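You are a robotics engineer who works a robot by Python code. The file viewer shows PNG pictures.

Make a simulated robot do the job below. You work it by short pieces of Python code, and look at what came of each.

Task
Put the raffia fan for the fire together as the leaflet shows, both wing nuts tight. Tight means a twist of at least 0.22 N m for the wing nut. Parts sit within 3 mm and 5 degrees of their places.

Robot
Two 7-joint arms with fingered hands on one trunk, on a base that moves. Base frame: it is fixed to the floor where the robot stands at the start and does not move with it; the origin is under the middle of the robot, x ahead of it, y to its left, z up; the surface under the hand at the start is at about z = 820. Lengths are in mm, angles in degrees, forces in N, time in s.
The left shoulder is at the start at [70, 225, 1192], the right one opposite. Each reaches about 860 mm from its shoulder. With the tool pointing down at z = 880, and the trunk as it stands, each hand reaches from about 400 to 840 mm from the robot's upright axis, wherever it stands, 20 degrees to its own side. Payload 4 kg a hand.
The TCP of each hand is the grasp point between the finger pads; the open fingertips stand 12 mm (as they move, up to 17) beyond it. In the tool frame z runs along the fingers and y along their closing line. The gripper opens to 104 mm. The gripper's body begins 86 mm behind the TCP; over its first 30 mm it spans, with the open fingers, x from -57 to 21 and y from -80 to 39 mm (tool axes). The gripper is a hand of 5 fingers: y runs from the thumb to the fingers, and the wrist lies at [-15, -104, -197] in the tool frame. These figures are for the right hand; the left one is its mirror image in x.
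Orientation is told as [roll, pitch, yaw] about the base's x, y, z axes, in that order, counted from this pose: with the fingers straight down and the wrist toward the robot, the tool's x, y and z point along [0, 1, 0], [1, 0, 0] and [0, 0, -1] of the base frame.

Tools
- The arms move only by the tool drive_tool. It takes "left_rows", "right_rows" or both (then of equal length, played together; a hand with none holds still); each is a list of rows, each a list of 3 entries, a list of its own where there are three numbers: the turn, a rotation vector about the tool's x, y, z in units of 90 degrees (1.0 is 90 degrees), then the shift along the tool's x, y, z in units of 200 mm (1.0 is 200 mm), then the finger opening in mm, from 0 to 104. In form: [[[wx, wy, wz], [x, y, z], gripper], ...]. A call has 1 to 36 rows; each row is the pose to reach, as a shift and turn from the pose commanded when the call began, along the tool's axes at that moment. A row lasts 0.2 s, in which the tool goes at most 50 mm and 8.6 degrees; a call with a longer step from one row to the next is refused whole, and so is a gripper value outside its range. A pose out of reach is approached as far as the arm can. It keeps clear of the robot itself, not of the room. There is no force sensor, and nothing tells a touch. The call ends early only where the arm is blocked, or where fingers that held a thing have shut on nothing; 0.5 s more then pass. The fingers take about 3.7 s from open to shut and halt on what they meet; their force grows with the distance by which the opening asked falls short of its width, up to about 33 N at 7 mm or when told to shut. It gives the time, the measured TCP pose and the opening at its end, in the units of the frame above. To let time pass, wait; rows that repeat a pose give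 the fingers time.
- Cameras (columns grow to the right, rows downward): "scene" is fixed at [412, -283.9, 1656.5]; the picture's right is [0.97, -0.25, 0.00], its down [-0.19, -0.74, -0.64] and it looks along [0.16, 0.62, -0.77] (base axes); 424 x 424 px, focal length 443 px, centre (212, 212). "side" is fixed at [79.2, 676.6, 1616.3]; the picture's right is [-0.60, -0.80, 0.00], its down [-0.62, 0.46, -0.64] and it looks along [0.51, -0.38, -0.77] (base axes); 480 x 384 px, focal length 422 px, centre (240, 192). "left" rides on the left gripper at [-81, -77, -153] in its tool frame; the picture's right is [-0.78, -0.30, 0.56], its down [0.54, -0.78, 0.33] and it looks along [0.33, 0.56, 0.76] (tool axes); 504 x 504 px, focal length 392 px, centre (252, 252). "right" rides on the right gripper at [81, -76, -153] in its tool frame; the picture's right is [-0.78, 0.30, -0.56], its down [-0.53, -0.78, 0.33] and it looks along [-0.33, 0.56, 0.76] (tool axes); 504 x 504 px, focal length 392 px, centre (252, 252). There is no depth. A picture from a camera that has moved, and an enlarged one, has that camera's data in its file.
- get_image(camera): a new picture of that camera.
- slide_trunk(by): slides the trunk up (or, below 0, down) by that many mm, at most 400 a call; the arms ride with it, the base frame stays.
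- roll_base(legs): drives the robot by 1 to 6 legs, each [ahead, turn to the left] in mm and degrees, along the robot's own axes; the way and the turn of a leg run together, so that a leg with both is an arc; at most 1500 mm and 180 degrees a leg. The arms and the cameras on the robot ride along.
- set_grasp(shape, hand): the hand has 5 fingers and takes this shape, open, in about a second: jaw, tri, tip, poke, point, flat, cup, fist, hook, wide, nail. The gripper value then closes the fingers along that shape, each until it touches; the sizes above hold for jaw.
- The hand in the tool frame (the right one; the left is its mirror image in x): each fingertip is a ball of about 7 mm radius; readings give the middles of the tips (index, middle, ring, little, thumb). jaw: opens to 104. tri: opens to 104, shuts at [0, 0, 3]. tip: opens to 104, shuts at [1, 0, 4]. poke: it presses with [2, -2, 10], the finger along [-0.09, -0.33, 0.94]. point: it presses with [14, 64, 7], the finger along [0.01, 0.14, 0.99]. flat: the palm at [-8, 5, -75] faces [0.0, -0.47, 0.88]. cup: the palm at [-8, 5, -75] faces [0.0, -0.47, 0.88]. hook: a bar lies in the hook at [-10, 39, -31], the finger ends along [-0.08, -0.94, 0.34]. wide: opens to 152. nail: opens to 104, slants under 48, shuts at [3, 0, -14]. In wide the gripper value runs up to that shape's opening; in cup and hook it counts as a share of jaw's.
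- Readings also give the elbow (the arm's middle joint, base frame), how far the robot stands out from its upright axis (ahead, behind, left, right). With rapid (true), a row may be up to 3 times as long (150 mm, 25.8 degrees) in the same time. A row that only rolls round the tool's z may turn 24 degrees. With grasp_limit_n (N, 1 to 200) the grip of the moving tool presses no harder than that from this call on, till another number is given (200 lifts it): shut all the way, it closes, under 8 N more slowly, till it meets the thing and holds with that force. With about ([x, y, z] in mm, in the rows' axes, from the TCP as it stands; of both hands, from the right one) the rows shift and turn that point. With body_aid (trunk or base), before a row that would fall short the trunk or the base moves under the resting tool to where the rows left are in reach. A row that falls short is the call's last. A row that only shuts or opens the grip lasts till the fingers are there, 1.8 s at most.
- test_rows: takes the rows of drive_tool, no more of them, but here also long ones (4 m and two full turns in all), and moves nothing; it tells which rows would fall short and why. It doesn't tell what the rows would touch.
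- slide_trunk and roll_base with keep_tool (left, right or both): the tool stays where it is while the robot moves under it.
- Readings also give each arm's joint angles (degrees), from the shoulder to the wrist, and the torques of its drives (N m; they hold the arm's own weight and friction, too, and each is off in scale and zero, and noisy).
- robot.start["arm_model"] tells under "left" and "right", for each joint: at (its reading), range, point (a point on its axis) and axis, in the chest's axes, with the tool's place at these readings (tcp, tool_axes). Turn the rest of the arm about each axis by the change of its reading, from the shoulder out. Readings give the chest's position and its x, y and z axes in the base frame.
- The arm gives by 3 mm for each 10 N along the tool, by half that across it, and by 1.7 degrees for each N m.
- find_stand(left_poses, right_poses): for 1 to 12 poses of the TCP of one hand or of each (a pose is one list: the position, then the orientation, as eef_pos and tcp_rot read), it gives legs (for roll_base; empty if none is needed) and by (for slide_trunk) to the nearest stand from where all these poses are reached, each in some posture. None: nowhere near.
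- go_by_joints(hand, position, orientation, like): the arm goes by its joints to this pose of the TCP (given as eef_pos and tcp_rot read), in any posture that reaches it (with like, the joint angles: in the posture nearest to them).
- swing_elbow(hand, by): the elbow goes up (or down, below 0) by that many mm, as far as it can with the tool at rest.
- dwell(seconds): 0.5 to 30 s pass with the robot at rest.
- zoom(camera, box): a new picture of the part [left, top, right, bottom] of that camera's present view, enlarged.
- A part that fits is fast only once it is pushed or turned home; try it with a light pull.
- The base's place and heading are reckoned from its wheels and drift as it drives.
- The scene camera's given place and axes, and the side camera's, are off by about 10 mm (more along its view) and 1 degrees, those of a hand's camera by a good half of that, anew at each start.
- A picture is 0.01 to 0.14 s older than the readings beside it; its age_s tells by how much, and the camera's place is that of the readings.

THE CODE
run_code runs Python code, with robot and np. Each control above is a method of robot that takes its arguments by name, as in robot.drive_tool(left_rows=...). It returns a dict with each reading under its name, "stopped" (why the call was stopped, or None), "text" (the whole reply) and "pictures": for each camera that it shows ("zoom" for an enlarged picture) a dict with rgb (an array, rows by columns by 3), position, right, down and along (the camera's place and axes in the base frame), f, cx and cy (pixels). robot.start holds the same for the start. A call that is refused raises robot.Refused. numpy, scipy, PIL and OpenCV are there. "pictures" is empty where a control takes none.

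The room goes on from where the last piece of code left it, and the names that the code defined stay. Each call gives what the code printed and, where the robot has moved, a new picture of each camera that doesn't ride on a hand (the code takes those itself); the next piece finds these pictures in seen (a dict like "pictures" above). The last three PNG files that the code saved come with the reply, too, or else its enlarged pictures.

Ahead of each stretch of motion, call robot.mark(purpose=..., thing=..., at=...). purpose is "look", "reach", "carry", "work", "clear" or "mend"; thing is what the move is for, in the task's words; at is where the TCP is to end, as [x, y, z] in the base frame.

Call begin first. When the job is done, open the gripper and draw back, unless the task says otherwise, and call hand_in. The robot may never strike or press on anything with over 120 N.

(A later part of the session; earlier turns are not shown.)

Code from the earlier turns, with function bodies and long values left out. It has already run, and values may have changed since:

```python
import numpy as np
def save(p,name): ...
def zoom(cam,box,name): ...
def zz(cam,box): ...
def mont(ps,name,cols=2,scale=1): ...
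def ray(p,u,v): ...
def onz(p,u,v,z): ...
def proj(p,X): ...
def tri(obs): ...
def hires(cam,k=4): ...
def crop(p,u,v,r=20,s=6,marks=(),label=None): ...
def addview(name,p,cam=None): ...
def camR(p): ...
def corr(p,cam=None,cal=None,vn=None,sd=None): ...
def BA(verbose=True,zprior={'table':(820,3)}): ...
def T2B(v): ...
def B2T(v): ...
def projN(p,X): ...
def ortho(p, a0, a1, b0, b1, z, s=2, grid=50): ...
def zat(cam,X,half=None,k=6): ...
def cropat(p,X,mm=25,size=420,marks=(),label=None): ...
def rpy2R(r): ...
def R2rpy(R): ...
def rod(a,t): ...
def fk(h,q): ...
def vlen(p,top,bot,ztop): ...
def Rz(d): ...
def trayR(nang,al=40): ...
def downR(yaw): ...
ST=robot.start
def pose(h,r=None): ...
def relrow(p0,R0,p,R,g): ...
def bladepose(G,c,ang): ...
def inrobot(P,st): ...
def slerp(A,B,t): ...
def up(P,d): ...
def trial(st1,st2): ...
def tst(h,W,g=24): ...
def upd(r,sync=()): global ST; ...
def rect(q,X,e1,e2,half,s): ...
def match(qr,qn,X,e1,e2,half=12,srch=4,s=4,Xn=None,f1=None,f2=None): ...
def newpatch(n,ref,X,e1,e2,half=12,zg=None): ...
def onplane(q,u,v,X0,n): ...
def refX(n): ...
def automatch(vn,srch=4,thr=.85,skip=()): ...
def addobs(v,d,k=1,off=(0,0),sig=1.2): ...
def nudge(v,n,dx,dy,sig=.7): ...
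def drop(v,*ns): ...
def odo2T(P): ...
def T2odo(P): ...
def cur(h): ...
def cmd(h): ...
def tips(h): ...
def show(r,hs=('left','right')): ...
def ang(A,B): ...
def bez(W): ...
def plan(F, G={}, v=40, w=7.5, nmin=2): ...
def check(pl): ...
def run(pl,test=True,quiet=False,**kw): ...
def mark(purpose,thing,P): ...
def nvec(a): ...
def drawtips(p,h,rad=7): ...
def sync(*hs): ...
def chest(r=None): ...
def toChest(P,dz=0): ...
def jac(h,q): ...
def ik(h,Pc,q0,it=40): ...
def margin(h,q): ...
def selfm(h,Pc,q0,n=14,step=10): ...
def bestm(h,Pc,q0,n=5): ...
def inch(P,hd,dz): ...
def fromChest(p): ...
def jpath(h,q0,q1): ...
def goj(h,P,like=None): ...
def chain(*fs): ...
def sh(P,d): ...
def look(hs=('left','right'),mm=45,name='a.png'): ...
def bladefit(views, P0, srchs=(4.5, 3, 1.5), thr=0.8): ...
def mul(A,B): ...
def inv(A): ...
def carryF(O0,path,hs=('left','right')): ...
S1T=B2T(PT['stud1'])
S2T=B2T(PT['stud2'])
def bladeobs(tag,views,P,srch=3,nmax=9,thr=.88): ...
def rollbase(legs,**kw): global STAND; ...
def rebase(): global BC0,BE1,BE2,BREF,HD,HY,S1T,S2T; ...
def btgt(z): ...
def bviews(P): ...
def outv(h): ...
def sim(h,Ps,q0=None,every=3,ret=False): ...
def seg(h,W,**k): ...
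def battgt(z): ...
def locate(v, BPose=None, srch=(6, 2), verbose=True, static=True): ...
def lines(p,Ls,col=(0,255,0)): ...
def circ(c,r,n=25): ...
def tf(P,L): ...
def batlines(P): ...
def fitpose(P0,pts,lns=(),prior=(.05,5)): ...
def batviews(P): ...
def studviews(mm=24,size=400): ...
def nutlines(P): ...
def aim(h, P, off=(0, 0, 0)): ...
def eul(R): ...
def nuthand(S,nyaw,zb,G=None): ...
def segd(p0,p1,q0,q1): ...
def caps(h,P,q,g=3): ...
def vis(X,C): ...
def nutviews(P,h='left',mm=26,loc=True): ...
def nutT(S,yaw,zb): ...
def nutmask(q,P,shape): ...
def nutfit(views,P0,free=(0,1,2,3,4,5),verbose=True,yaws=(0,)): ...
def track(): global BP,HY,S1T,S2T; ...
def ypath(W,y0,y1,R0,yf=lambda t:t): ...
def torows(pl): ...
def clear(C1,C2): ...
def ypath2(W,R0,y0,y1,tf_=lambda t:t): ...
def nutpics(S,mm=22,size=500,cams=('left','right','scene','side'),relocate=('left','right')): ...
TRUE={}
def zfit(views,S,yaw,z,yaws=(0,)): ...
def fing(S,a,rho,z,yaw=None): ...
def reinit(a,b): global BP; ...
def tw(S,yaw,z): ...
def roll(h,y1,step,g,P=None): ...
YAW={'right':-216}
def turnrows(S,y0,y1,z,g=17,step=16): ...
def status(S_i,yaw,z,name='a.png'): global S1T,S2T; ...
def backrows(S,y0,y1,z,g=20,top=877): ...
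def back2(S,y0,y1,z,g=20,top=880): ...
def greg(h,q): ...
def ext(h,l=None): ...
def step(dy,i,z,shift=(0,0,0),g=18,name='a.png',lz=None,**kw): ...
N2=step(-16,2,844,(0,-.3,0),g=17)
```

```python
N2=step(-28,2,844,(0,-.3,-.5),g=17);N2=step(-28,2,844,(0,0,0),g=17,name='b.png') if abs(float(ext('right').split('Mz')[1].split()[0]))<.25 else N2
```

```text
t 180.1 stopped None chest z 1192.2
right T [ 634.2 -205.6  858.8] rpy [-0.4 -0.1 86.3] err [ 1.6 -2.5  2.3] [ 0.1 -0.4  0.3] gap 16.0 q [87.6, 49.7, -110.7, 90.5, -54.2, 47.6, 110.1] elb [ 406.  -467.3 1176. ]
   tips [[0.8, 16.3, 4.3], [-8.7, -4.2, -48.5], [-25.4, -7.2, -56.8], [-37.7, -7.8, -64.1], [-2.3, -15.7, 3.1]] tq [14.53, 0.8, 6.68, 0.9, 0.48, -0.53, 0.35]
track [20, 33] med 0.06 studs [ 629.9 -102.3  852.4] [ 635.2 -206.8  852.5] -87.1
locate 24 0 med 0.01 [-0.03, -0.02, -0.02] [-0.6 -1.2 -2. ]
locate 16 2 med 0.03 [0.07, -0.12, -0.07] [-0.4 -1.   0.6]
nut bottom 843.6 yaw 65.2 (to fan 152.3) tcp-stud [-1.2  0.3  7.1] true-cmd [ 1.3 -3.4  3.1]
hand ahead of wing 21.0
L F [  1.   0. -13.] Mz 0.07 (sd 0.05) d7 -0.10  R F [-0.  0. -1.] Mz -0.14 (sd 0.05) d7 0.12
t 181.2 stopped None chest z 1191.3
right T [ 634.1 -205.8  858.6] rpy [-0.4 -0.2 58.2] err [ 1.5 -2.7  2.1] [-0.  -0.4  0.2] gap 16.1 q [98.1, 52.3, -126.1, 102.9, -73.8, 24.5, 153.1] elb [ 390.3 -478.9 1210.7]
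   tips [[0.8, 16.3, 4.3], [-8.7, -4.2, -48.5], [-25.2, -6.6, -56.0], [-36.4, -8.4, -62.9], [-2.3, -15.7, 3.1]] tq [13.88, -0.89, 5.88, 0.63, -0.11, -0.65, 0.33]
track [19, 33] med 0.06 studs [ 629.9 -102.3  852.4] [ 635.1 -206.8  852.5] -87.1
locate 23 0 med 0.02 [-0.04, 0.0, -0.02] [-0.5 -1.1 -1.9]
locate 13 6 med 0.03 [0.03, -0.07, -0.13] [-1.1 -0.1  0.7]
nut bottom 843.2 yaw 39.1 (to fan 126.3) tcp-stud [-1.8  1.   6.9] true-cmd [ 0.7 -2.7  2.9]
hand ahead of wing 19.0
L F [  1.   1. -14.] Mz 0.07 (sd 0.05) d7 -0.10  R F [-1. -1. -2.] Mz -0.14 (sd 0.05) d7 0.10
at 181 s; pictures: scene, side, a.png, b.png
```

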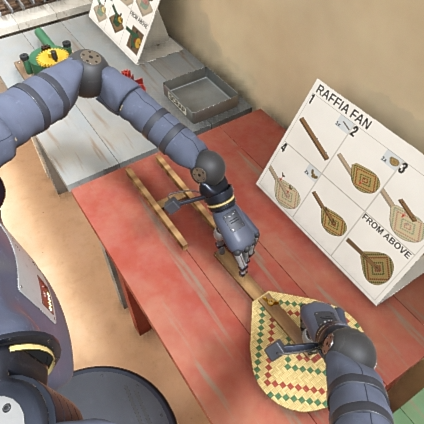

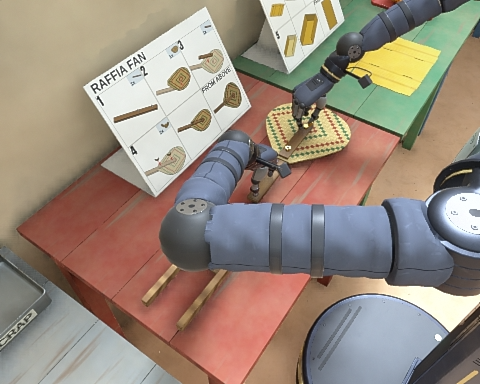

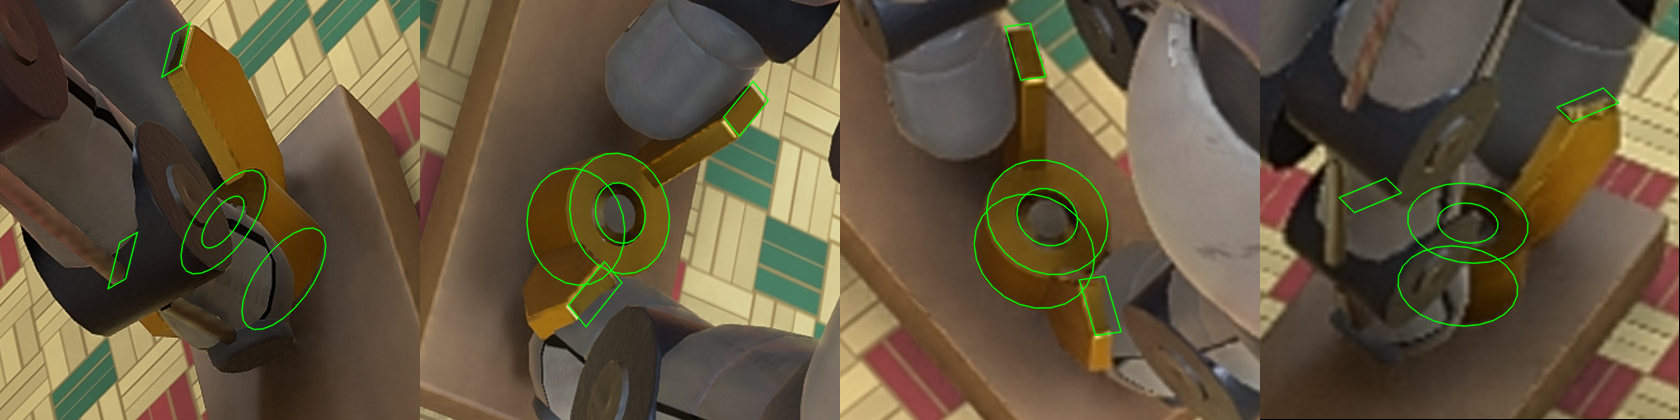

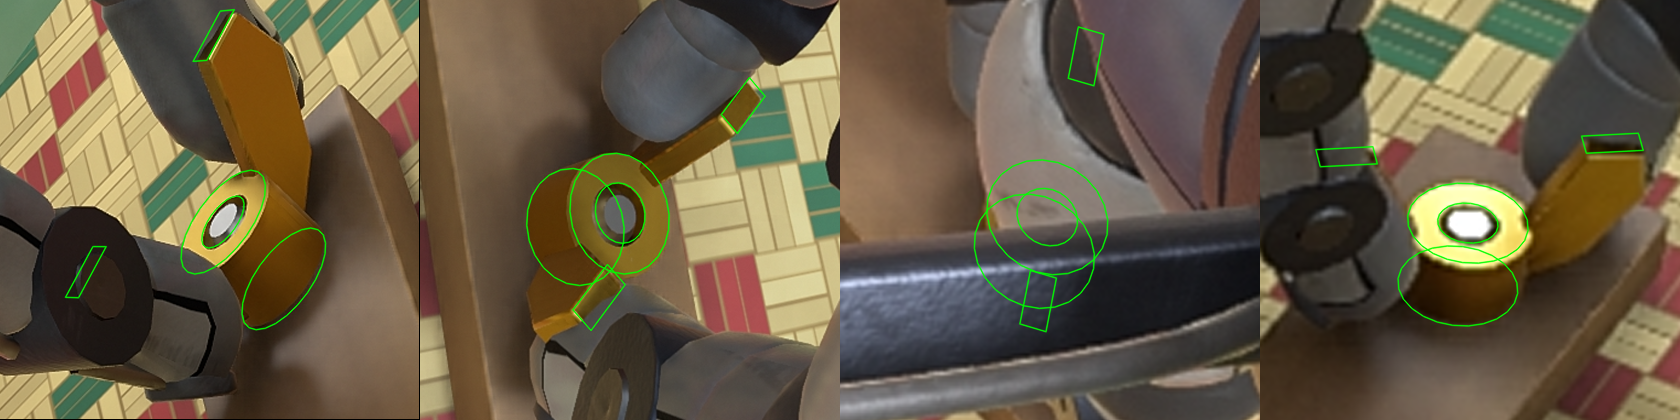

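```python
OFFR=np.array([-3.6,4.2,0])
r=run({'right':backrows(S2T,-302,-90,857.2,20,880)+turnrows(S2T,-90,-185,857.2,15,step=12)});YAW['right']=-185
N2,pz=status(2,-20,843.7);print('ahead',(R2rpy(TRUE['right'][1])[2]-eul(N2[1])[2]+90)%180-90);print('L',ext('left'),' R',ext('right'))
```

```text
t 186.4 stopped None chest z 1188.8
right T [ 634.7 -207.9  859.3] rpy [  0.3   0.2 175.5] err [ 3.2 -5.3  2.1] [-0.3 -0.2  0.5] gap 16.6 q [85.3, 24.6, -107.6, 64.8, -62.4, 99.6, 38.7] elb [ 493.4 -356.5 1157.1]
   tips [[1.3, 13.0, 4.2], [-8.8, -3.7, -53.3], [-25.7, -5.5, -61.2], [-36.1, -7.4, -67.0], [-7.1, -15.7, 2.3]] tq [18.26, -1.93, 7.9, 1.09, 1.5, -0.7, 0.28]
track [11, 33] med 0.08 studs [ 629.4 -102.   852.4] [ 634.3 -206.5  852.5] -87.3
locate 22 0 med 0.01 [-0.02, -0.02, -0.01] [-0.6 -1.2 -1.9]
locate 24 0 med 0.01 [0.01, 0.23, -0.04] [-0.5 -0.8  0.1]
nut bottom 843.0 yaw -11.8 (to fan 75.5) tcp-stud [-0.9 -1.8  7.2] true-cmd [ 1.9 -5.6  2.5]
ahead 7.273809648796259
L F [  1.   0. -13.] Mz 0.05 (sd 0.05) d7 -0.10  R F [1. 6. 0.] Mz -0.36 (sd 0.05) d7 0.05
at 186 s; pictures: scene, side, a.png
```

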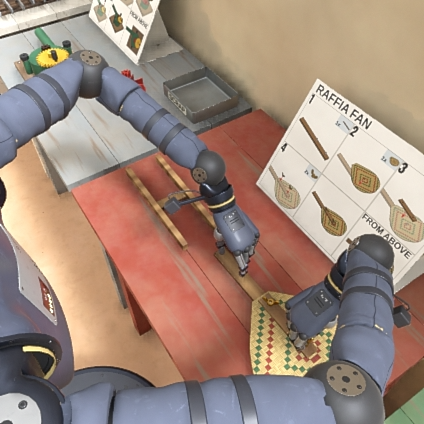

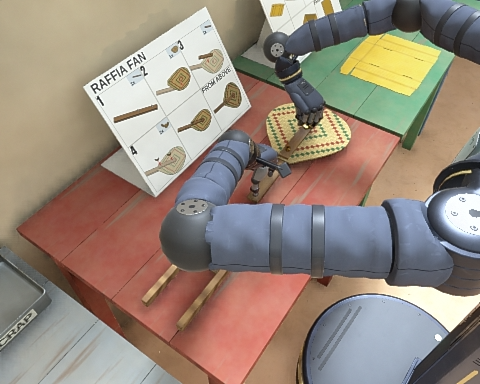

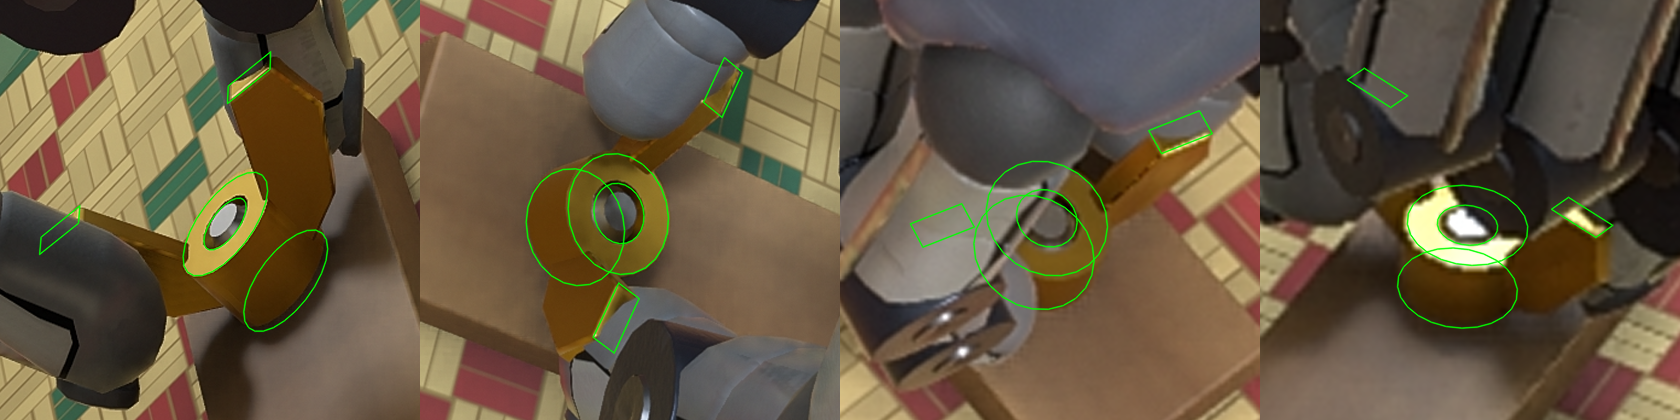

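```python
N2=step(-10,2,843.7,(0,.5,0),g=15)
```

```text
t 187.2 stopped None chest z 1192.0
right T [ 633.8 -207.4  858.5] rpy [  0.    0.3 165.3] err [ 2.3 -5.3  1.3] [-0.1 -0.3  0.3] gap 16.5 q [84.9, 26.8, -107.1, 65.2, -59.0, 95.8, 45.7] elb [ 482.3 -363.1 1156.2]
   tips [[3.0, 12.1, 4.0], [-8.8, -3.7, -53.3], [-25.7, -5.5, -61.2], [-36.1, -7.4, -67.0], [-9.8, -16.7, 1.4]] tq [18.42, -1.45, 7.86, 0.95, 1.42, -0.68, 0.34]
track [18, 31] med 0.08 studs [ 629.9 -101.1  852.4] [ 634.6 -205.6  852.5] -87.4
locate 20 0 med 0.01 [-0.02, -0.02, -0.01] [-0.5 -1.3 -1.9]
locate 24 0 med 0.02 [0.01, 0.14, -0.05] [ 1.3 -1.4  0. ]
nut bottom 842.9 yaw 161.2 (to fan 68.6) tcp-stud [-0.4 -3.4  6.2] true-cmd [ 2.8 -6.9  1.5]
hand ahead of wing 4.1
L F [  1.  -1. -14.] Mz 0.10 (sd 0.05) d7 -0.06  R F [1. 5. 1.] Mz -0.37 (sd 0.05) d7 0.11
at 187 s; pictures: scene, side, a.png
```

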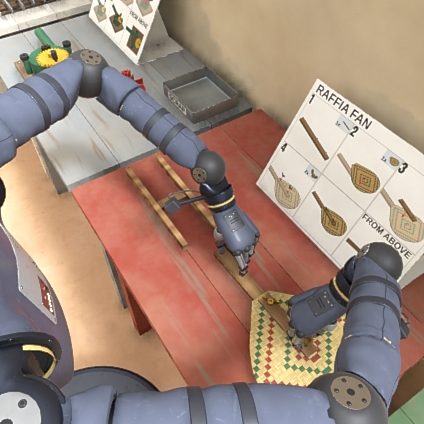

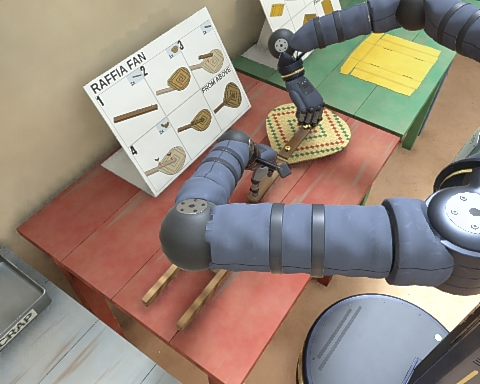

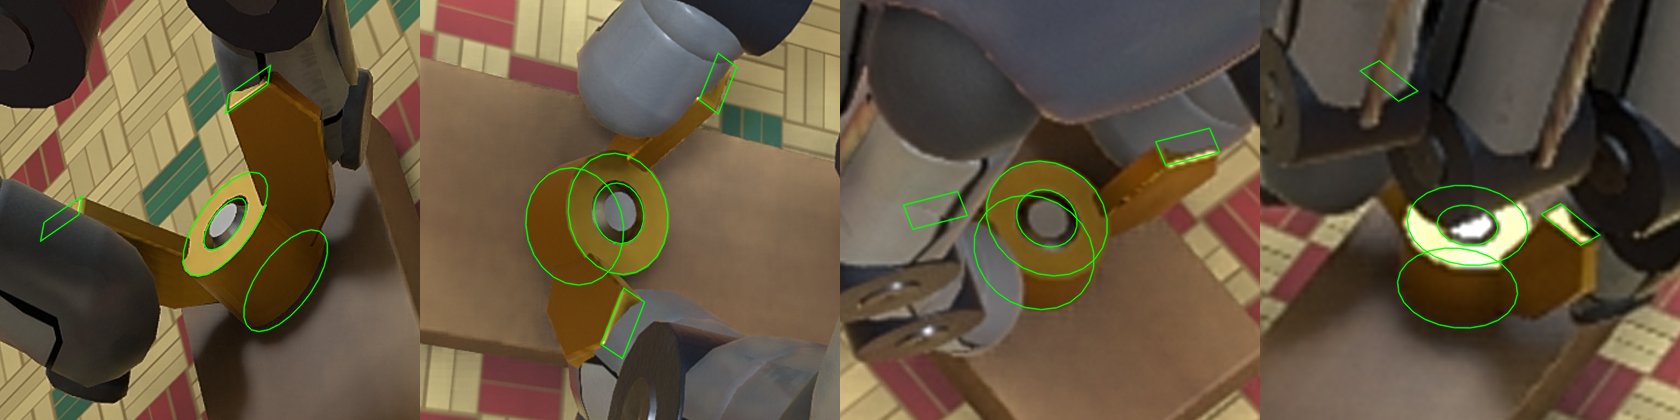

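```python
N2=step(-20,2,843.7,(-.5,1,.5),g=15)
```

```text
t 188.2 stopped None chest z 1192.1
right T [ 632.7 -207.4  858.9] rpy [ -0.1   0.1 145.7] err [ 1.7 -6.3  1.2] [ 0.  -0.1  0.7] gap 16.4 q [84.0, 32.2, -105.1, 68.5, -54.6, 87.8, 60.6] elb [ 469.  -394.1 1157.1]
   tips [[3.3, 11.4, 3.4], [-8.8, -3.7, -53.3], [-25.7, -5.5, -61.2], [-36.1, -7.4, -67.0], [-11.0, -16.9, 2.7]] tq [17.92, -1.75, 8.36, 1.12, 1.59, -1.09, 0.41]
track [30, 34] med 0.07 studs [ 630.  -101.   852.4] [ 634.8 -205.5  852.5] -87.4
locate 21 0 med 0.01 [-0.02, -0.03, -0.01] [-0.7 -1.3 -1.8]
locate 23 0 med 0.02 [0.08, 0.08, -0.02] [ 1.4 -0.4  0.9]
nut bottom 843.2 yaw 146.8 (to fan 54.2) tcp-stud [-1.  -2.5  7.5] true-cmd [ 2.8 -6.9  2.3]
hand ahead of wing -1.1
L F [  0.  -2. -14.] Mz 0.06 (sd 0.05) d7 -0.05  R F [2. 6. 0.] Mz -0.46 (sd 0.05) d7 0.17
at 188 s; pictures: scene, side, a.png
```

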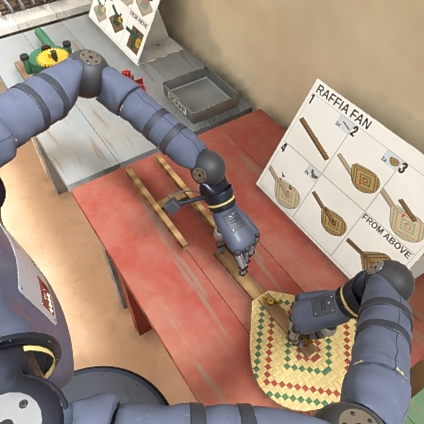

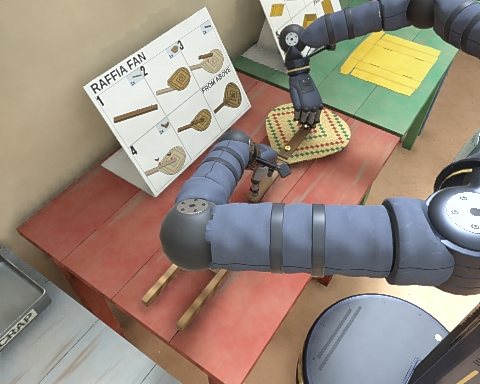

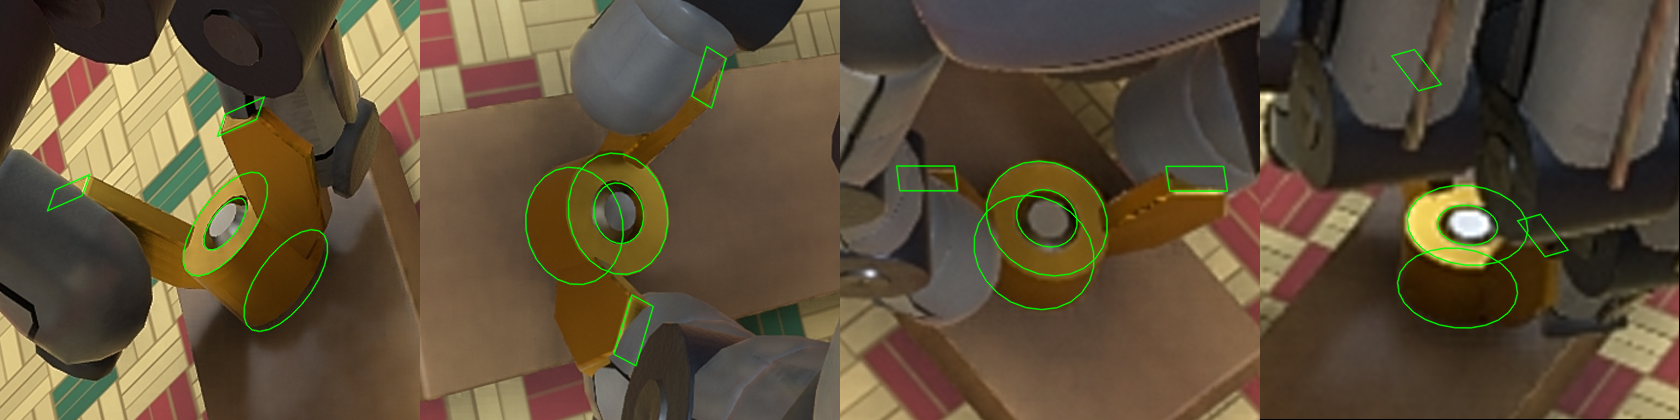

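```python
CL=caps('left',cur('left'),np.array(ST['left_joint angles']),56)
P=cur('left');f=lambda v:tf(P,np.array(v,float));CL['ix']=(f([-8,15,-75]),f([-3,42,-42]),11);CL['ix2']=(f([-3,42,-42]),f([0,36,4]),9)
q=np.array(ST['right_joint angles'])
for t in(.3,.6,1): q,_=ik('right',toChest(tw(S2T+(S1T-S2T)*t,-180,880)),q)
for y in list(range(-180,-301,-10))+list(range(-300,-69,10)):
    P=tw(S1T,y,860);q,_=ik('right',toChest(P),q)
    if y%20==0: print(y,q.round(0),round(margin('right',q)),clear(caps('right',P,q,18),CL))
p1=nutpics(S1T,relocate=());N1=zfit([p1[0],p1[2]],S1T,-54,847.5,yaws=range(-90,90,6));print(N1[0],eul(N1[1]))
mont([lines(v,nutlines(nutT(S1T,eul(N1[1])[2],847.6))) for v in p1],'a.png',4,.8)
for e in(-285,-295,-303):
    ys=[-200,-230,-260,e,-260,-230,-200,-170,-140,-110,e+205,-110,-140,-170,-200,-230,-260,e]
    print(e,check({'right':[(tw(S1T,-180,880),18)]+[(tw(S1T,y,860),17) for y in ys]})[:250])
```

```text
-180 [  84.   11. -106.   60.  -61.   99.   44.] 16 (('fing', 'ix'), 25)
-200 [  83.   16. -104.   64.  -56.   91.   59.] 24 (('fing', 'ix'), 24)
-220 [  83.   23. -103.   70.  -54.   80.   75.] 35 (('fing', 'ix'), 31)
-240 [  83.   30. -103.   78.  -54.   66.   92.] 44 (('fing', 'ix'), 40)
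-260 [  85.   35. -106.   88.  -57.   51.  111.] 41 (('ix', 'ix'), 41)
-280 [  90.   39. -114.   97.  -67.   35.  137.] 33 (('ix', 'ix'), 40)
-300 [ 102.   35. -132.  105.  -93.   17.  186.] -14 (('ix', 'ix'), 44)
-300 [ 102.   35. -132.  105.  -93.   17.  186.] -14 (('ix', 'ix'), 44)
-280 [  92.   38. -117.   97.  -64.   33.  136.] 30 (('ix', 'ix'), 40)
-260 [  86.   35. -108.   88.  -55.   50.  110.] 39 (('ix', 'ix'), 41)
-240 [  84.   29. -105.   78.  -52.   66.   91.] 42 (('fing', 'ix'), 40)
-220 [  84.   23. -104.   70.  -52.   79.   74.] 36 (('fing', 'ix'), 31)
-200 [  84.   16. -105.   64.  -55.   90.   59.] 25 (('fing', 'ix'), 24)
-180 [  84.   11. -107.   60.  -60.   98.   43.] 17 (('fing', 'ix'), 25)
-160 [  85.    7. -110.   61.  -66.  103.   29.] 12 (('fing', 'ix'), 34)
-140 [  87.    5. -112.   65.  -73.  104.   15.] 11 (('wr', 'back'), 26)
-120 [  89.    4. -115.   73.  -81.  103.    3.] 12 (('wr', 'back'), 16)
-100 [  92.    5. -118.   81.  -89.  100.   -9.] 15 (('wr', 'back'), 15)
-80 [  95.    7. -120.   91.  -98.   95.  -19.] 20 (('wr', 'back'), 23)
[ 630.  -101.   856.3] [  0.   0. -55.]
-285 every row is in reach
-295 every row is in reach
-303 every row is in reach
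at 188 s; pictures: scene, side, a.png
```

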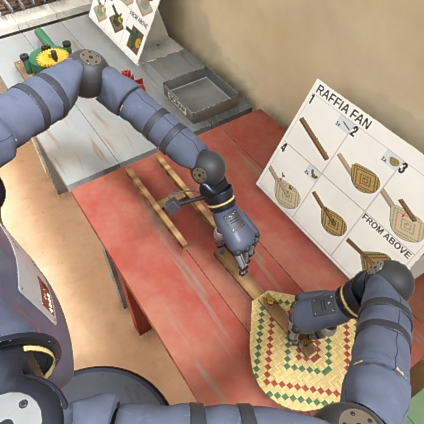

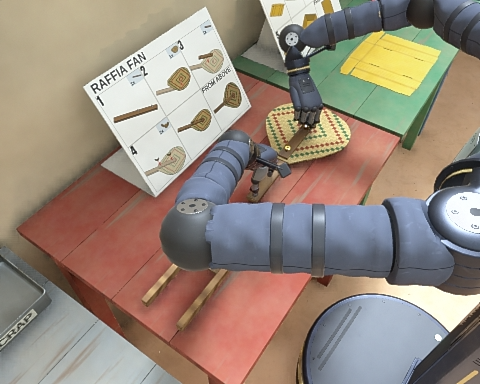

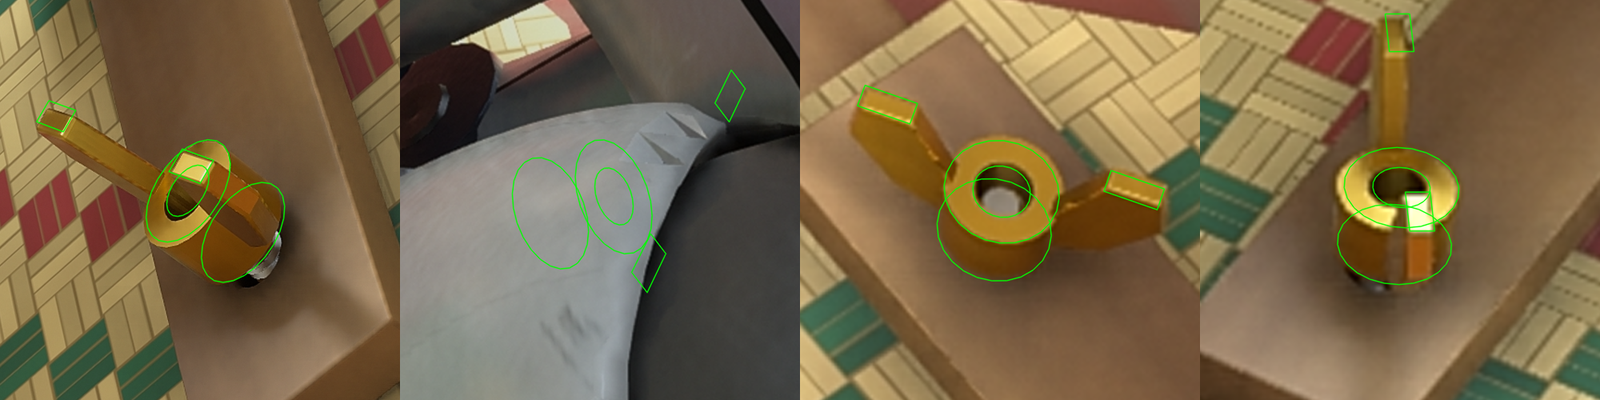

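```python
OFFR=np.array([-3.,4.3,0]);c=cmd('right')[0];T=S1T+OFFR
mark('reach','wing nut',tw(S1T,0,862))
L=[(tw(c,-203,c[2]),15),(tw(c,-186,c[2]),17),(tw(c,-176,c[2]),20),(tw(c,-175,c[2]+10),20),(tw(c,-175,879),20)]
L+=[(tw(c+(T-c)*t,-175-5*t,z),20) for t,z in((.12,885),(.4,888),(.72,888),(.94,886),(1,882),(1,870),(1,860.6))]
r=run({'right':L});YAW['right']=-180
N1,pz=status(1,-55,847.6);print('L',ext('left'),' R',ext('right'))
```

```text
t 190.9 stopped None chest z 1190.2
right T [629.7 -99.3 862.7] rpy [  -0.1    0.5 -179.8] err [ 2.7 -2.6  2.1] [ 0.1 -0.5  0.2] gap 20.2 q [84.7, 11.4, -106.6, 61.7, -60.4, 98.3, 44.0] elb [ 514.2 -283.  1154.8]
   tips [[-0.1, 18.0, 3.5], [-8.4, -3.7, -46.6], [-23.8, -7.0, -55.7], [-37.3, -7.5, -61.9], [0.3, -18.1, 2.4]] tq [17.91, 0.31, 5.35, 0.58, 0.28, 0.21, 0.2]
track [2, 26] med 0.02 studs [ 630.  -101.   852.4] [ 634.7 -205.5  852.5] -87.5
locate 8 0 med 0.01 [0.01, 0.01, -0.05] [-0.6 -0.6 -1.4]
locate 12 0 med 0.01 [0.03, 0.13, -0.14] [ 1.6 -0.   0.6]
nut bottom 847.2 yaw -54.8 (to fan 32.7) tcp-stud [ 1.1  1.5 11.1] true-cmd [ 4.1 -2.8  2.9]
L F [  1.  -2. -15.] Mz -0.01 (sd 0.05) d7 -0.16  R F [-0. -0. -2.] Mz 0.02 (sd 0.05) d7 -0.02
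at 191 s; pictures: scene, side, a.png
```

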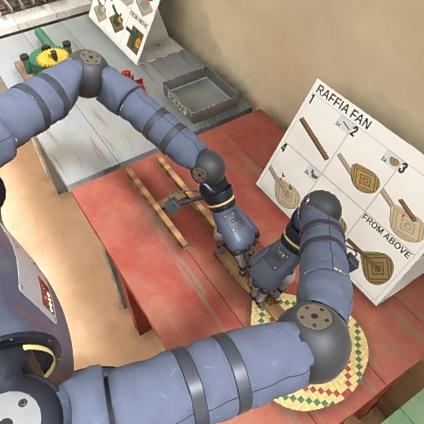

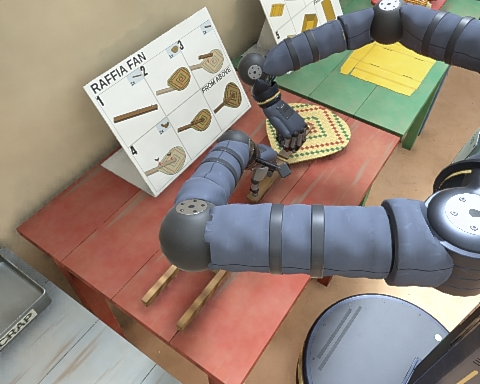

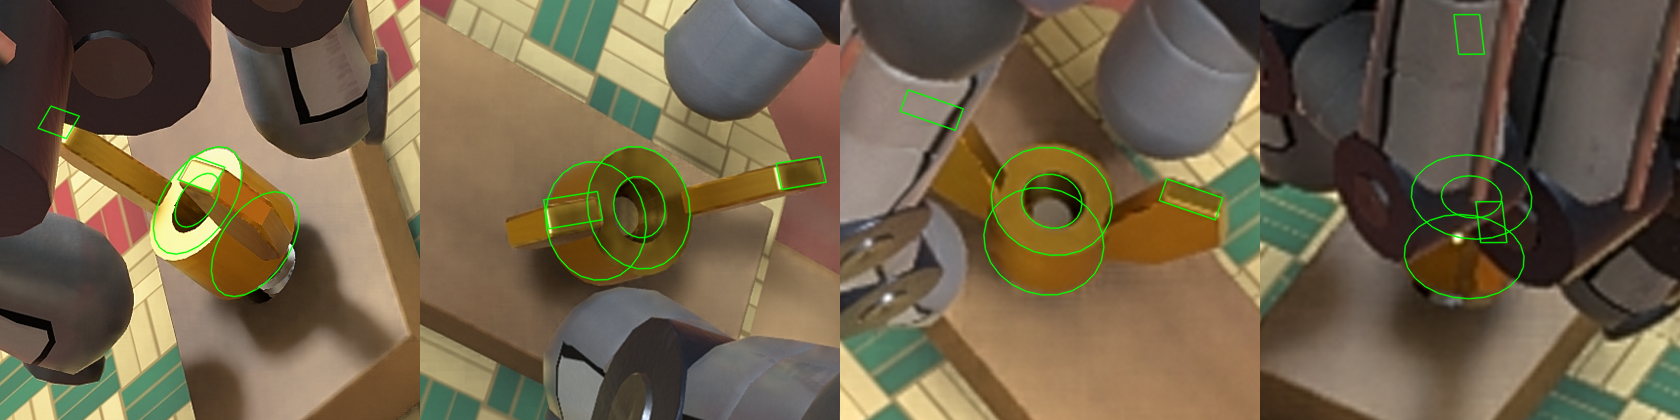

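```python
OFFR=np.array([-2.8,3.,0])
mark('work','wing nut',tw(S1T,0,862))
r=run({'right':turnrows(S1T,-180,-288,860,18)});YAW['right']=-288
N1,pz=status(1,44,847.4);print('L',ext('left'),' R',ext('right'))
def stroke1(z,zn,name):
    global N1
    r=run({'right':backrows(S1T,-288,-84,z,18,z+23)+turnrows(S1T,-84,-288,z,18)})
    N1,pz=status(1,44,zn,name);ah=(R2rpy(TRUE['right'][1])[2]-eul(N1[1])[2]+90)%180-90;print('ahead %.1f'%ah,'L',ext('left'),' R',ext('right'))
    return r['stopped'] is None and np.linalg.norm((TRUE['right'][0]-S1T)[:2])<4 and 22<ah<36
if np.linalg.norm((TRUE['right'][0]-S1T)[:2])<4 and abs(eul(N1[1])[2]%180-44)<8: print(stroke1(859.6,846.9,'b.png'))
```

```text
t 192.9 stopped None chest z 1189.2
right T [ 631.4 -100.9  860.9] rpy [-0.4 -0.6 72.3] err [ 4.1 -2.9  0.9] [ 0.4 -0.6  0.3] gap 18.5 q [95.5, 38.7, -121.4, 100.9, -70.8, 26.5, 149.7] elb [ 448.4 -423.8 1205.4]
   tips [[0.1, 15.9, 4.1], [-8.4, -3.7, -46.6], [-23.8, -7.0, -55.7], [-37.3, -7.5, -61.9], [0.0, -17.6, 3.2]] tq [15.52, -0.37, 6.83, 2.02, 0.24, -0.82, 0.35]
track [17, 23] med 0.09 studs [ 629.9 -101.2  852.4] [ 634.6 -205.7  852.5] -87.5
locate 9 0 med 0.03 [0.02, 0.01, -0.02] [-0.8 -0.7 -1. ]
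locate 1 2 med 0.00 [0.14, 0.0, -0.08] [-0.8 -0.7  0.6]
nut bottom 847.3 yaw 45.4 (to fan 132.8) tcp-stud [0.6 0.1 9.3] true-cmd [ 3.3 -3.1  1.7]
L F [  1.   0. -14.] Mz 0.05 (sd 0.05) d7 -0.12  R F [-2.  1.  1.] Mz -0.03 (sd 0.05) d7 0.12
t 199.0 stopped None chest z 1187.1
right T [ 628.9 -102.2  862.2] rpy [-0.3 -0.4 72. ] err [ 1.8 -4.   2.6] [ 0.3 -0.4  0. ] gap 20.2 q [94.8, 39.4, -119.8, 101.4, -73.2, 27.8, 151.8] elb [ 447.4 -427.4 1198.7]
   tips [[-0.4, 14.7, 2.4], [-8.4, -3.7, -46.6], [-23.8, -7.0, -55.7], [-37.3, -7.5, -61.9], [0.0, -17.6, 3.2]] tq [15.24, -0.44, 7.05, 2.09, 0.28, -0.73, 0.29]
track [17, 23] med 0.10 studs [ 629.9 -101.3  852.4] [ 634.5 -205.8  852.5] -87.5
locate 9 0 med 0.03 [0.03, 0.02, -0.01] [-0.7 -0.8 -1. ]
locate 1 2 med 0.00 [0.05, 0.01, -0.03] [-0.5 -0.   0.1]
nut bottom 846.9 yaw 42.1 (to fan 129.6) tcp-stud [-1.4 -0.7 10. ] true-cmd [ 1.3 -3.8  2.8]
ahead 29.9 L F [  1.  -1. -14.] Mz -0.04 (sd 0.05) d7 -0.19  R F [-3.  0.  1.] Mz 0.05 (sd 0.05) d7 0.06
True
at 199 s; pictures: scene, side, a.png, b.png
```

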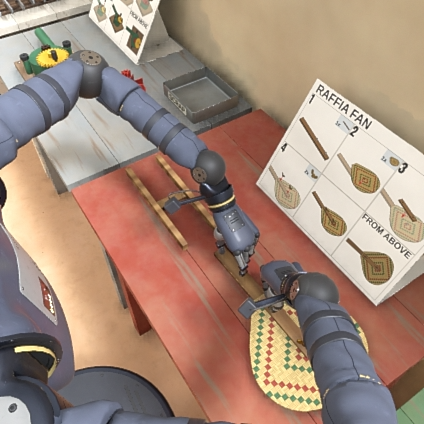

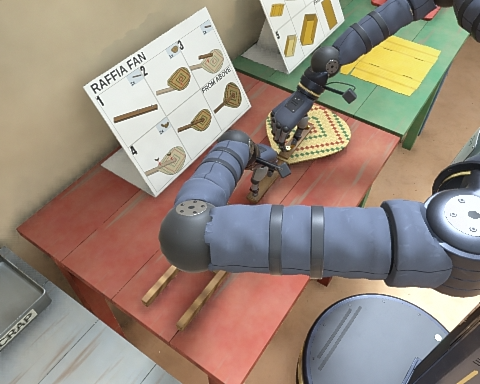

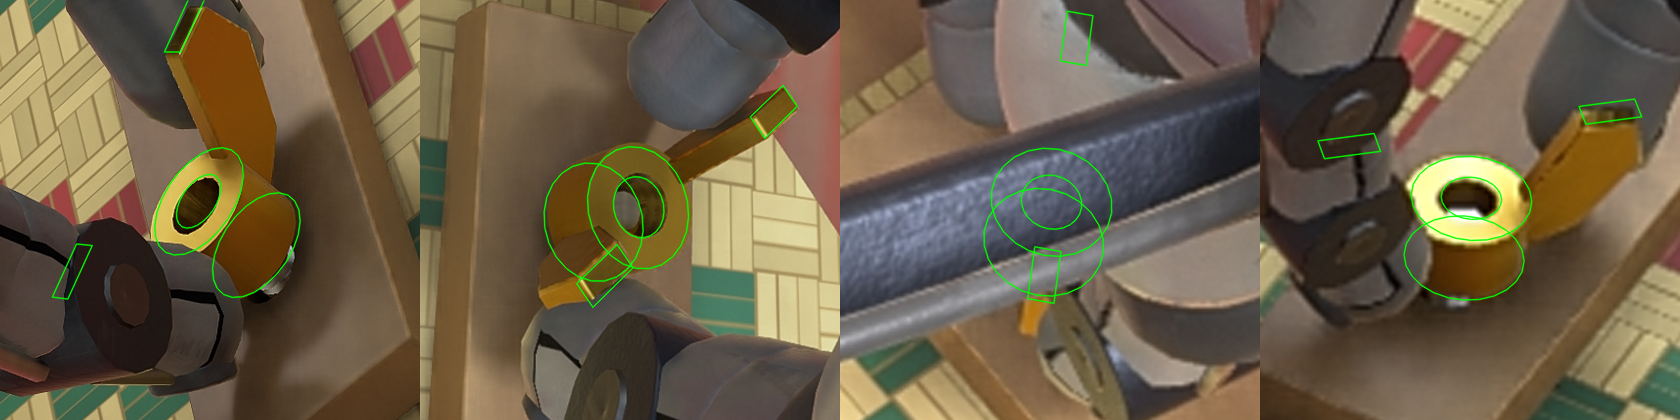

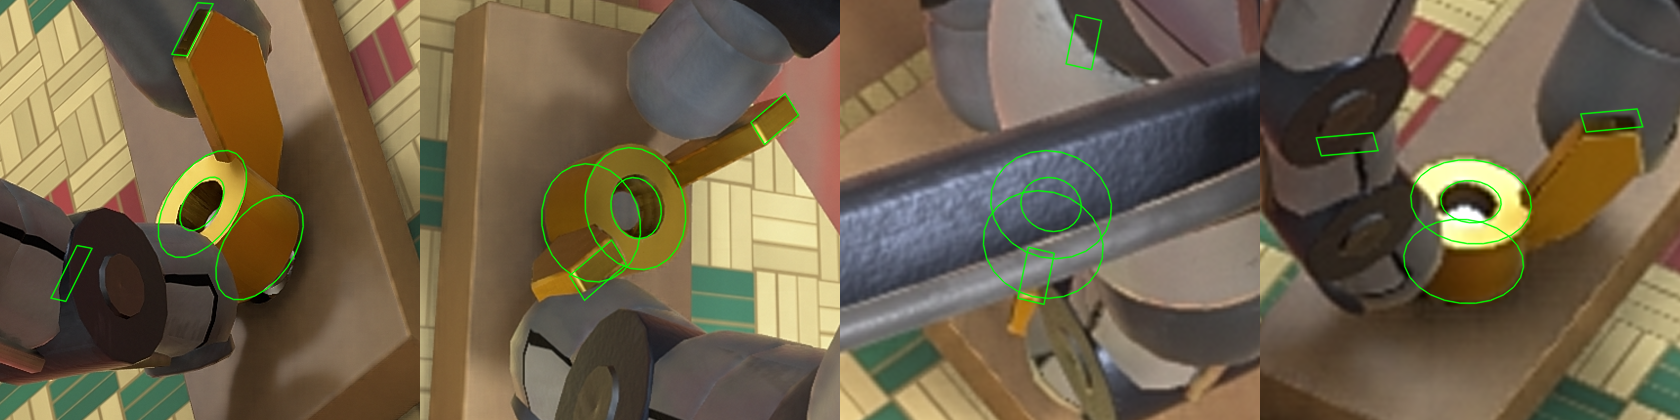

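```python
OFFR=np.array([-2.6,3.3,0])
for k in range(5):
    ok=stroke1(859-.45*k,846.4-.5*k,'s%d.png'%(k//2))
    if not ok: print('stop at',k);break
```

```text
t 205.1 stopped None chest z 1192.9
right T [ 631.3 -101.2  861.4] rpy [-0.2 -0.6 71.9] err [ 4.  -3.2  2.4] [ 0.5 -0.4 -0.1] gap 19.2 q [89.7, 40.7, -114.0, 100.6, -77.5, 30.9, 152.9] elb [ 442.7 -430.1 1185.3]
   tips [[-0.2, 15.7, 3.9], [-8.4, -3.7, -46.6], [-23.8, -7.0, -55.7], [-37.3, -7.5, -61.9], [0.0, -17.6, 3.2]] tq [15.47, -0.82, 7.09, 1.71, 0.34, -0.76, 0.29]
track [16, 23] med 0.10 studs [ 629.9 -101.3  852.4] [ 634.5 -205.8  852.5] -87.5
locate 9 0 med 0.03 [0.04, 0.02, -0.02] [-0.8 -0.7 -1.1]
locate 1 2 med 0.01 [0.08, -0.05, -0.12] [ 0.8 -0.8  0.4]
nut bottom 846.5 yaw 43.1 (to fan 130.6) tcp-stud [ 2.1 -0.9  9.6] true-cmd [ 4.7 -4.2  3. ]
ahead 28.7 L F [  0.  -1. -13.] Mz -0.04 (sd 0.05) d7 -0.15  R F [-2.  1.  0.] Mz 0.00 (sd 0.05) d7 0.06
t 211.1 stopped None chest z 1189.2
right T [ 631.3 -101.6  861.1] rpy [-0.1 -0.4 72. ] err [ 4.  -3.6  2.6] [ 0.3 -0.2  0. ] gap 18.1 q [87.9, 41.4, -110.8, 100.7, -79.0, 33.4, 153.5] elb [ 438.9 -435.6 1174.2]
   tips [[-0.2, 15.7, 3.9], [-8.4, -3.7, -46.6], [-23.8, -7.0, -55.7], [-37.3, -7.5, -61.9], [0.0, -17.6, 3.2]] tq [15.69, -0.69, 7.21, 2.06, 0.23, -0.99, 0.35]
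track [16, 23] med 0.09 studs [ 629.9 -101.4  852.4] [ 634.4 -205.9  852.5] -87.5
locate 8 0 med 0.03 [0.04, 0.01, 0.01] [-1.  -0.8 -1. ]
locate 1 2 med 0.00 [0.11, -0.01, -0.11] [-0.8 -0.5  0.5]
nut bottom 846.0 yaw 43.9 (to fan 131.4) tcp-stud [ 0.7 -0.4  9.4] true-cmd [ 3.3 -3.7  3.2]
ahead 28.0 L F [  1.  -1. -13.] Mz -0.09 (sd 0.05) d7 -0.21  R F [-1.  1. -0.] Mz -0.07 (sd 0.05) d7 0.12
t 217.2 stopped None chest z 1190.3
right T [ 629.5 -101.2  860.2] rpy [-0.4 -0.3 72.2] err [ 2.2 -3.1  2.1] [ 0.2 -0.5  0.2] gap 16.2 q [92.0, 39.9, -116.9, 100.9, -75.6, 29.3, 152.3] elb [ 444.3 -430.3 1189.8]
   tips [[0.8, 14.6, 3.9], [-7.8, -2.7, -50.0], [-25.3, -6.6, -57.9], [-35.3, -7.7, -63.4], [-2.2, -16.7, 2.9]] tq [15.22, -0.24, 7.09, 1.88, 0.2, -0.8, 0.3]
track [16, 23] med 0.10 studs [ 629.8 -101.4  852.4] [ 634.3 -205.9  852.5] -87.5
locate 8 0 med 0.03 [0.04, 0.01, 0.02] [-1.  -0.7 -1. ]
locate 1 2 med 0.00 [0.04, -0.04, -0.15] [ 0.4 -0.3  0.3]
nut bottom 845.4 yaw 46.7 (to fan 134.3) tcp-stud [ 0.2 -0.4  8.2] true-cmd [ 2.7 -3.7  2.5]
ahead 25.3 L F [  0.  -0. -13.] Mz -0.04 (sd 0.05) d7 -0.16  R F [-2.  0.  0.] Mz -0.00 (sd 0.05) d7 0.07
t 223.4 stopped None chest z 1188.1
right T [ 631.  -101.6  859.4] rpy [-0.3 -0.3 72.2] err [ 3.8 -3.5  1.8] [ 0.2 -0.4  0.2] gap 21.4 q [89.4, 40.8, -113.1, 100.7, -77.9, 31.8, 153.0] elb [ 442.4 -435.9 1177.6]
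   tips [[-0.1, 16.1, 3.1], [-8.7, -3.7, -47.3], [-24.8, -7.6, -54.9], [-37.5, -8.3, -61.9], [0.0, -16.4, 3.1]] tq [15.6, -0.01, 7.04, 2.22, 0.24, -1.03, 0.38]
track [16, 23] med 0.09 studs [ 629.9 -101.5  852.4] [ 634.3 -206.   852.5] -87.6
locate 8 0 med 0.03 [0.05, 0.01, 0.01] [-0.9 -0.7 -1. ]
locate 1 2 med 0.00 [0.04, -0.01, 0.0] [-0.4 -1.   0.3]
nut bottom 844.9 yaw 44.4 (to fan 131.9) tcp-stud [ 0.5 -0.8  7.3] true-cmd [ 3.2 -4.2  2.1]
ahead 27.9 L F [  0.  -1. -14.] Mz -0.05 (sd 0.05) d7 -0.16  R F [-1.  1.  0.] Mz -0.09 (sd 0.05) d7 0.15
t 229.4 stopped None chest z 1188.8
right T [ 630.9 -102.   859.2] rpy [-0.3 -0.3 71.9] err [ 3.6 -3.8  2. ] [ 0.2 -0.4 -0.1] gap 18.4 q [87.2, 41.5, -110.2, 100.7, -80.1, 33.4, 154.0] elb [ 438.2 -435.2 1168.8]
   tips [[0.0, 16.4, 3.3], [-8.7, -3.7, -47.3], [-24.8, -7.6, -54.9], [-37.5, -8.3, -61.9], [0.2, -16.0, 2.2]] tq [15.27, -0.85, 6.92, 2.07, 0.22, -1.01, 0.36]
track [16, 23] med 0.10 studs [ 629.8 -101.5  852.4] [ 634.3 -206.   852.5] -87.6
locate 8 0 med 0.03 [0.04, 0.01, 0.02] [-1.  -0.8 -1. ]
locate 1 2 med 0.00 [0.11, 0.05, -0.1] [-1.5  0.4  0.2]
nut bottom 844.5 yaw 43.9 (to fan 131.5) tcp-stud [-0.2  0.5  7.1] true-cmd [ 2.3 -2.8  2.3]
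ahead 27.9 L F [  0.  -1. -13.] Mz -0.04 (sd 0.05) d7 -0.14  R F [-1.  2. -1.] Mz -0.09 (sd 0.05) d7 0.13
at 229 s; pictures: scene, side, s0.png, s1.png, s2.png
```

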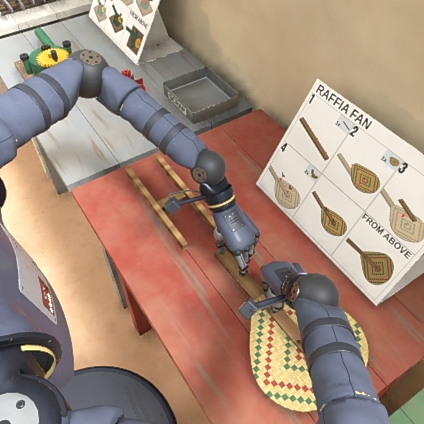

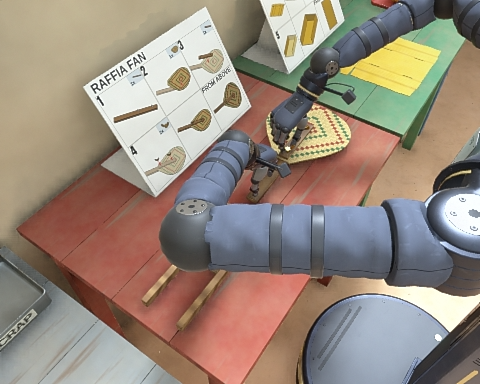

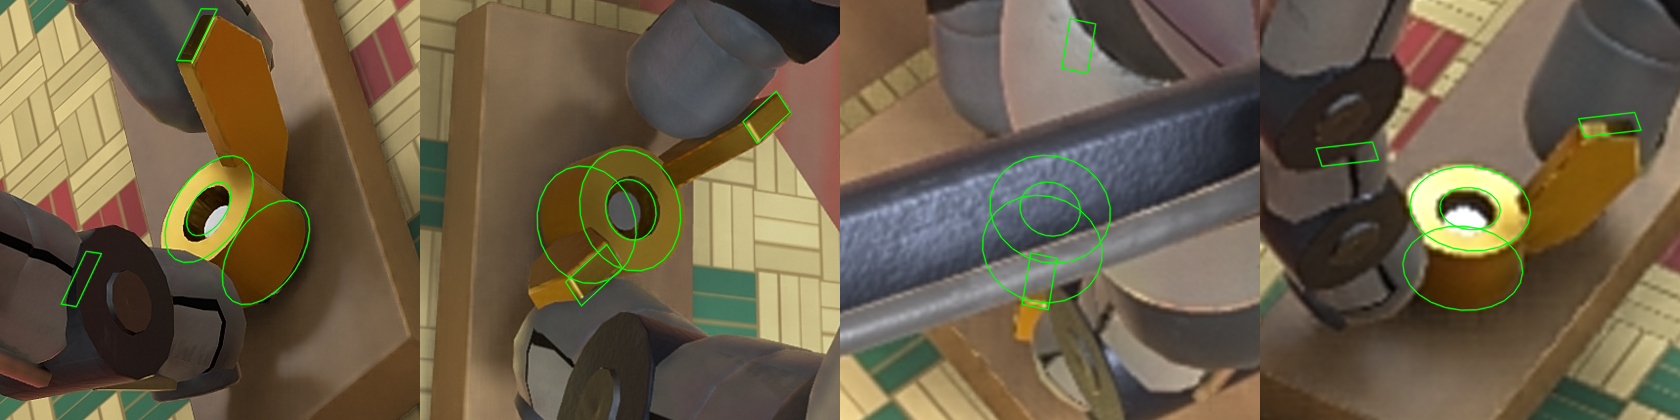

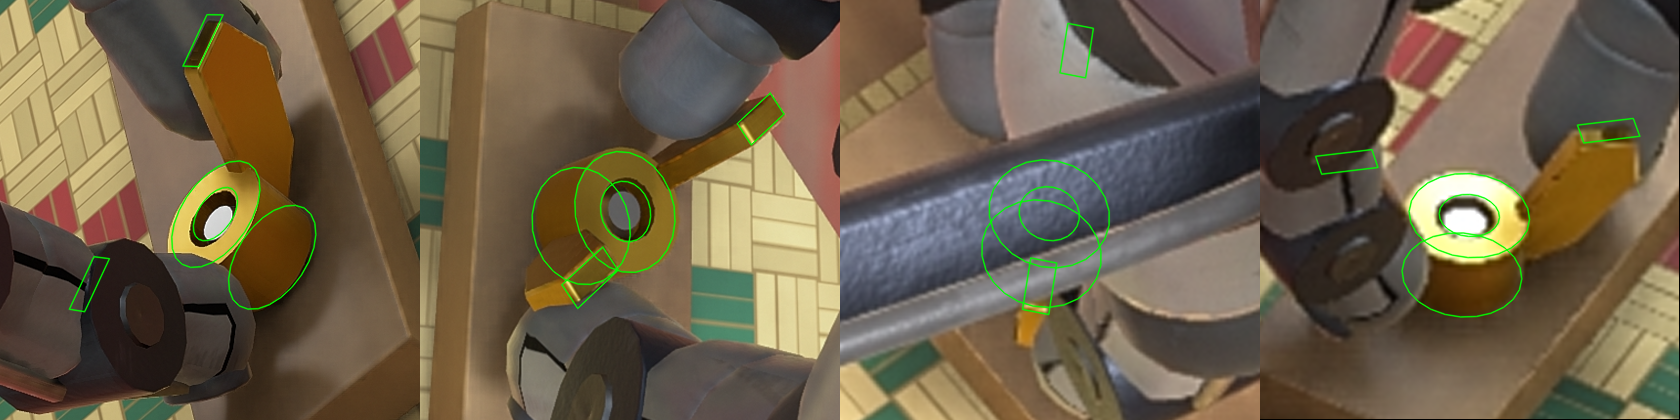

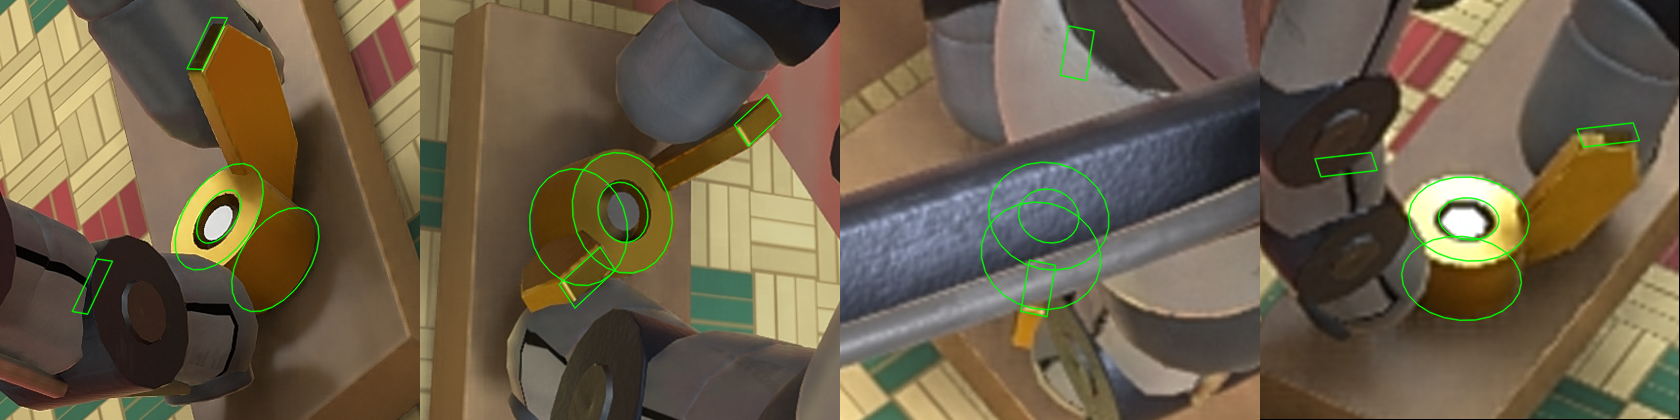

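```python
print(YAW, S1T, S2T, OFFR)
print(cur('right')[0], cmd('right')[0], cur('left')[0], cmd('left')[0])
print(ext('right'), ext('left'))
```

```text
{'right': -288} [ 629.8 -101.5  852.4] [ 634.3 -206.   852.5] [-2.6  3.3  0. ]
[ 630.9 -102.   859.2] [627.3 -98.2 857.2] [624.6  28.8 842.8] [623.5  30.2 831.5]
F [-1.  2. -1.] Mz -0.09 (sd 0.05) d7 0.13 F [  0.  -1. -13.] Mz -0.04 (sd 0.05) d7 -0.14
at 229 s; pictures: none, as the robot has not moved
```

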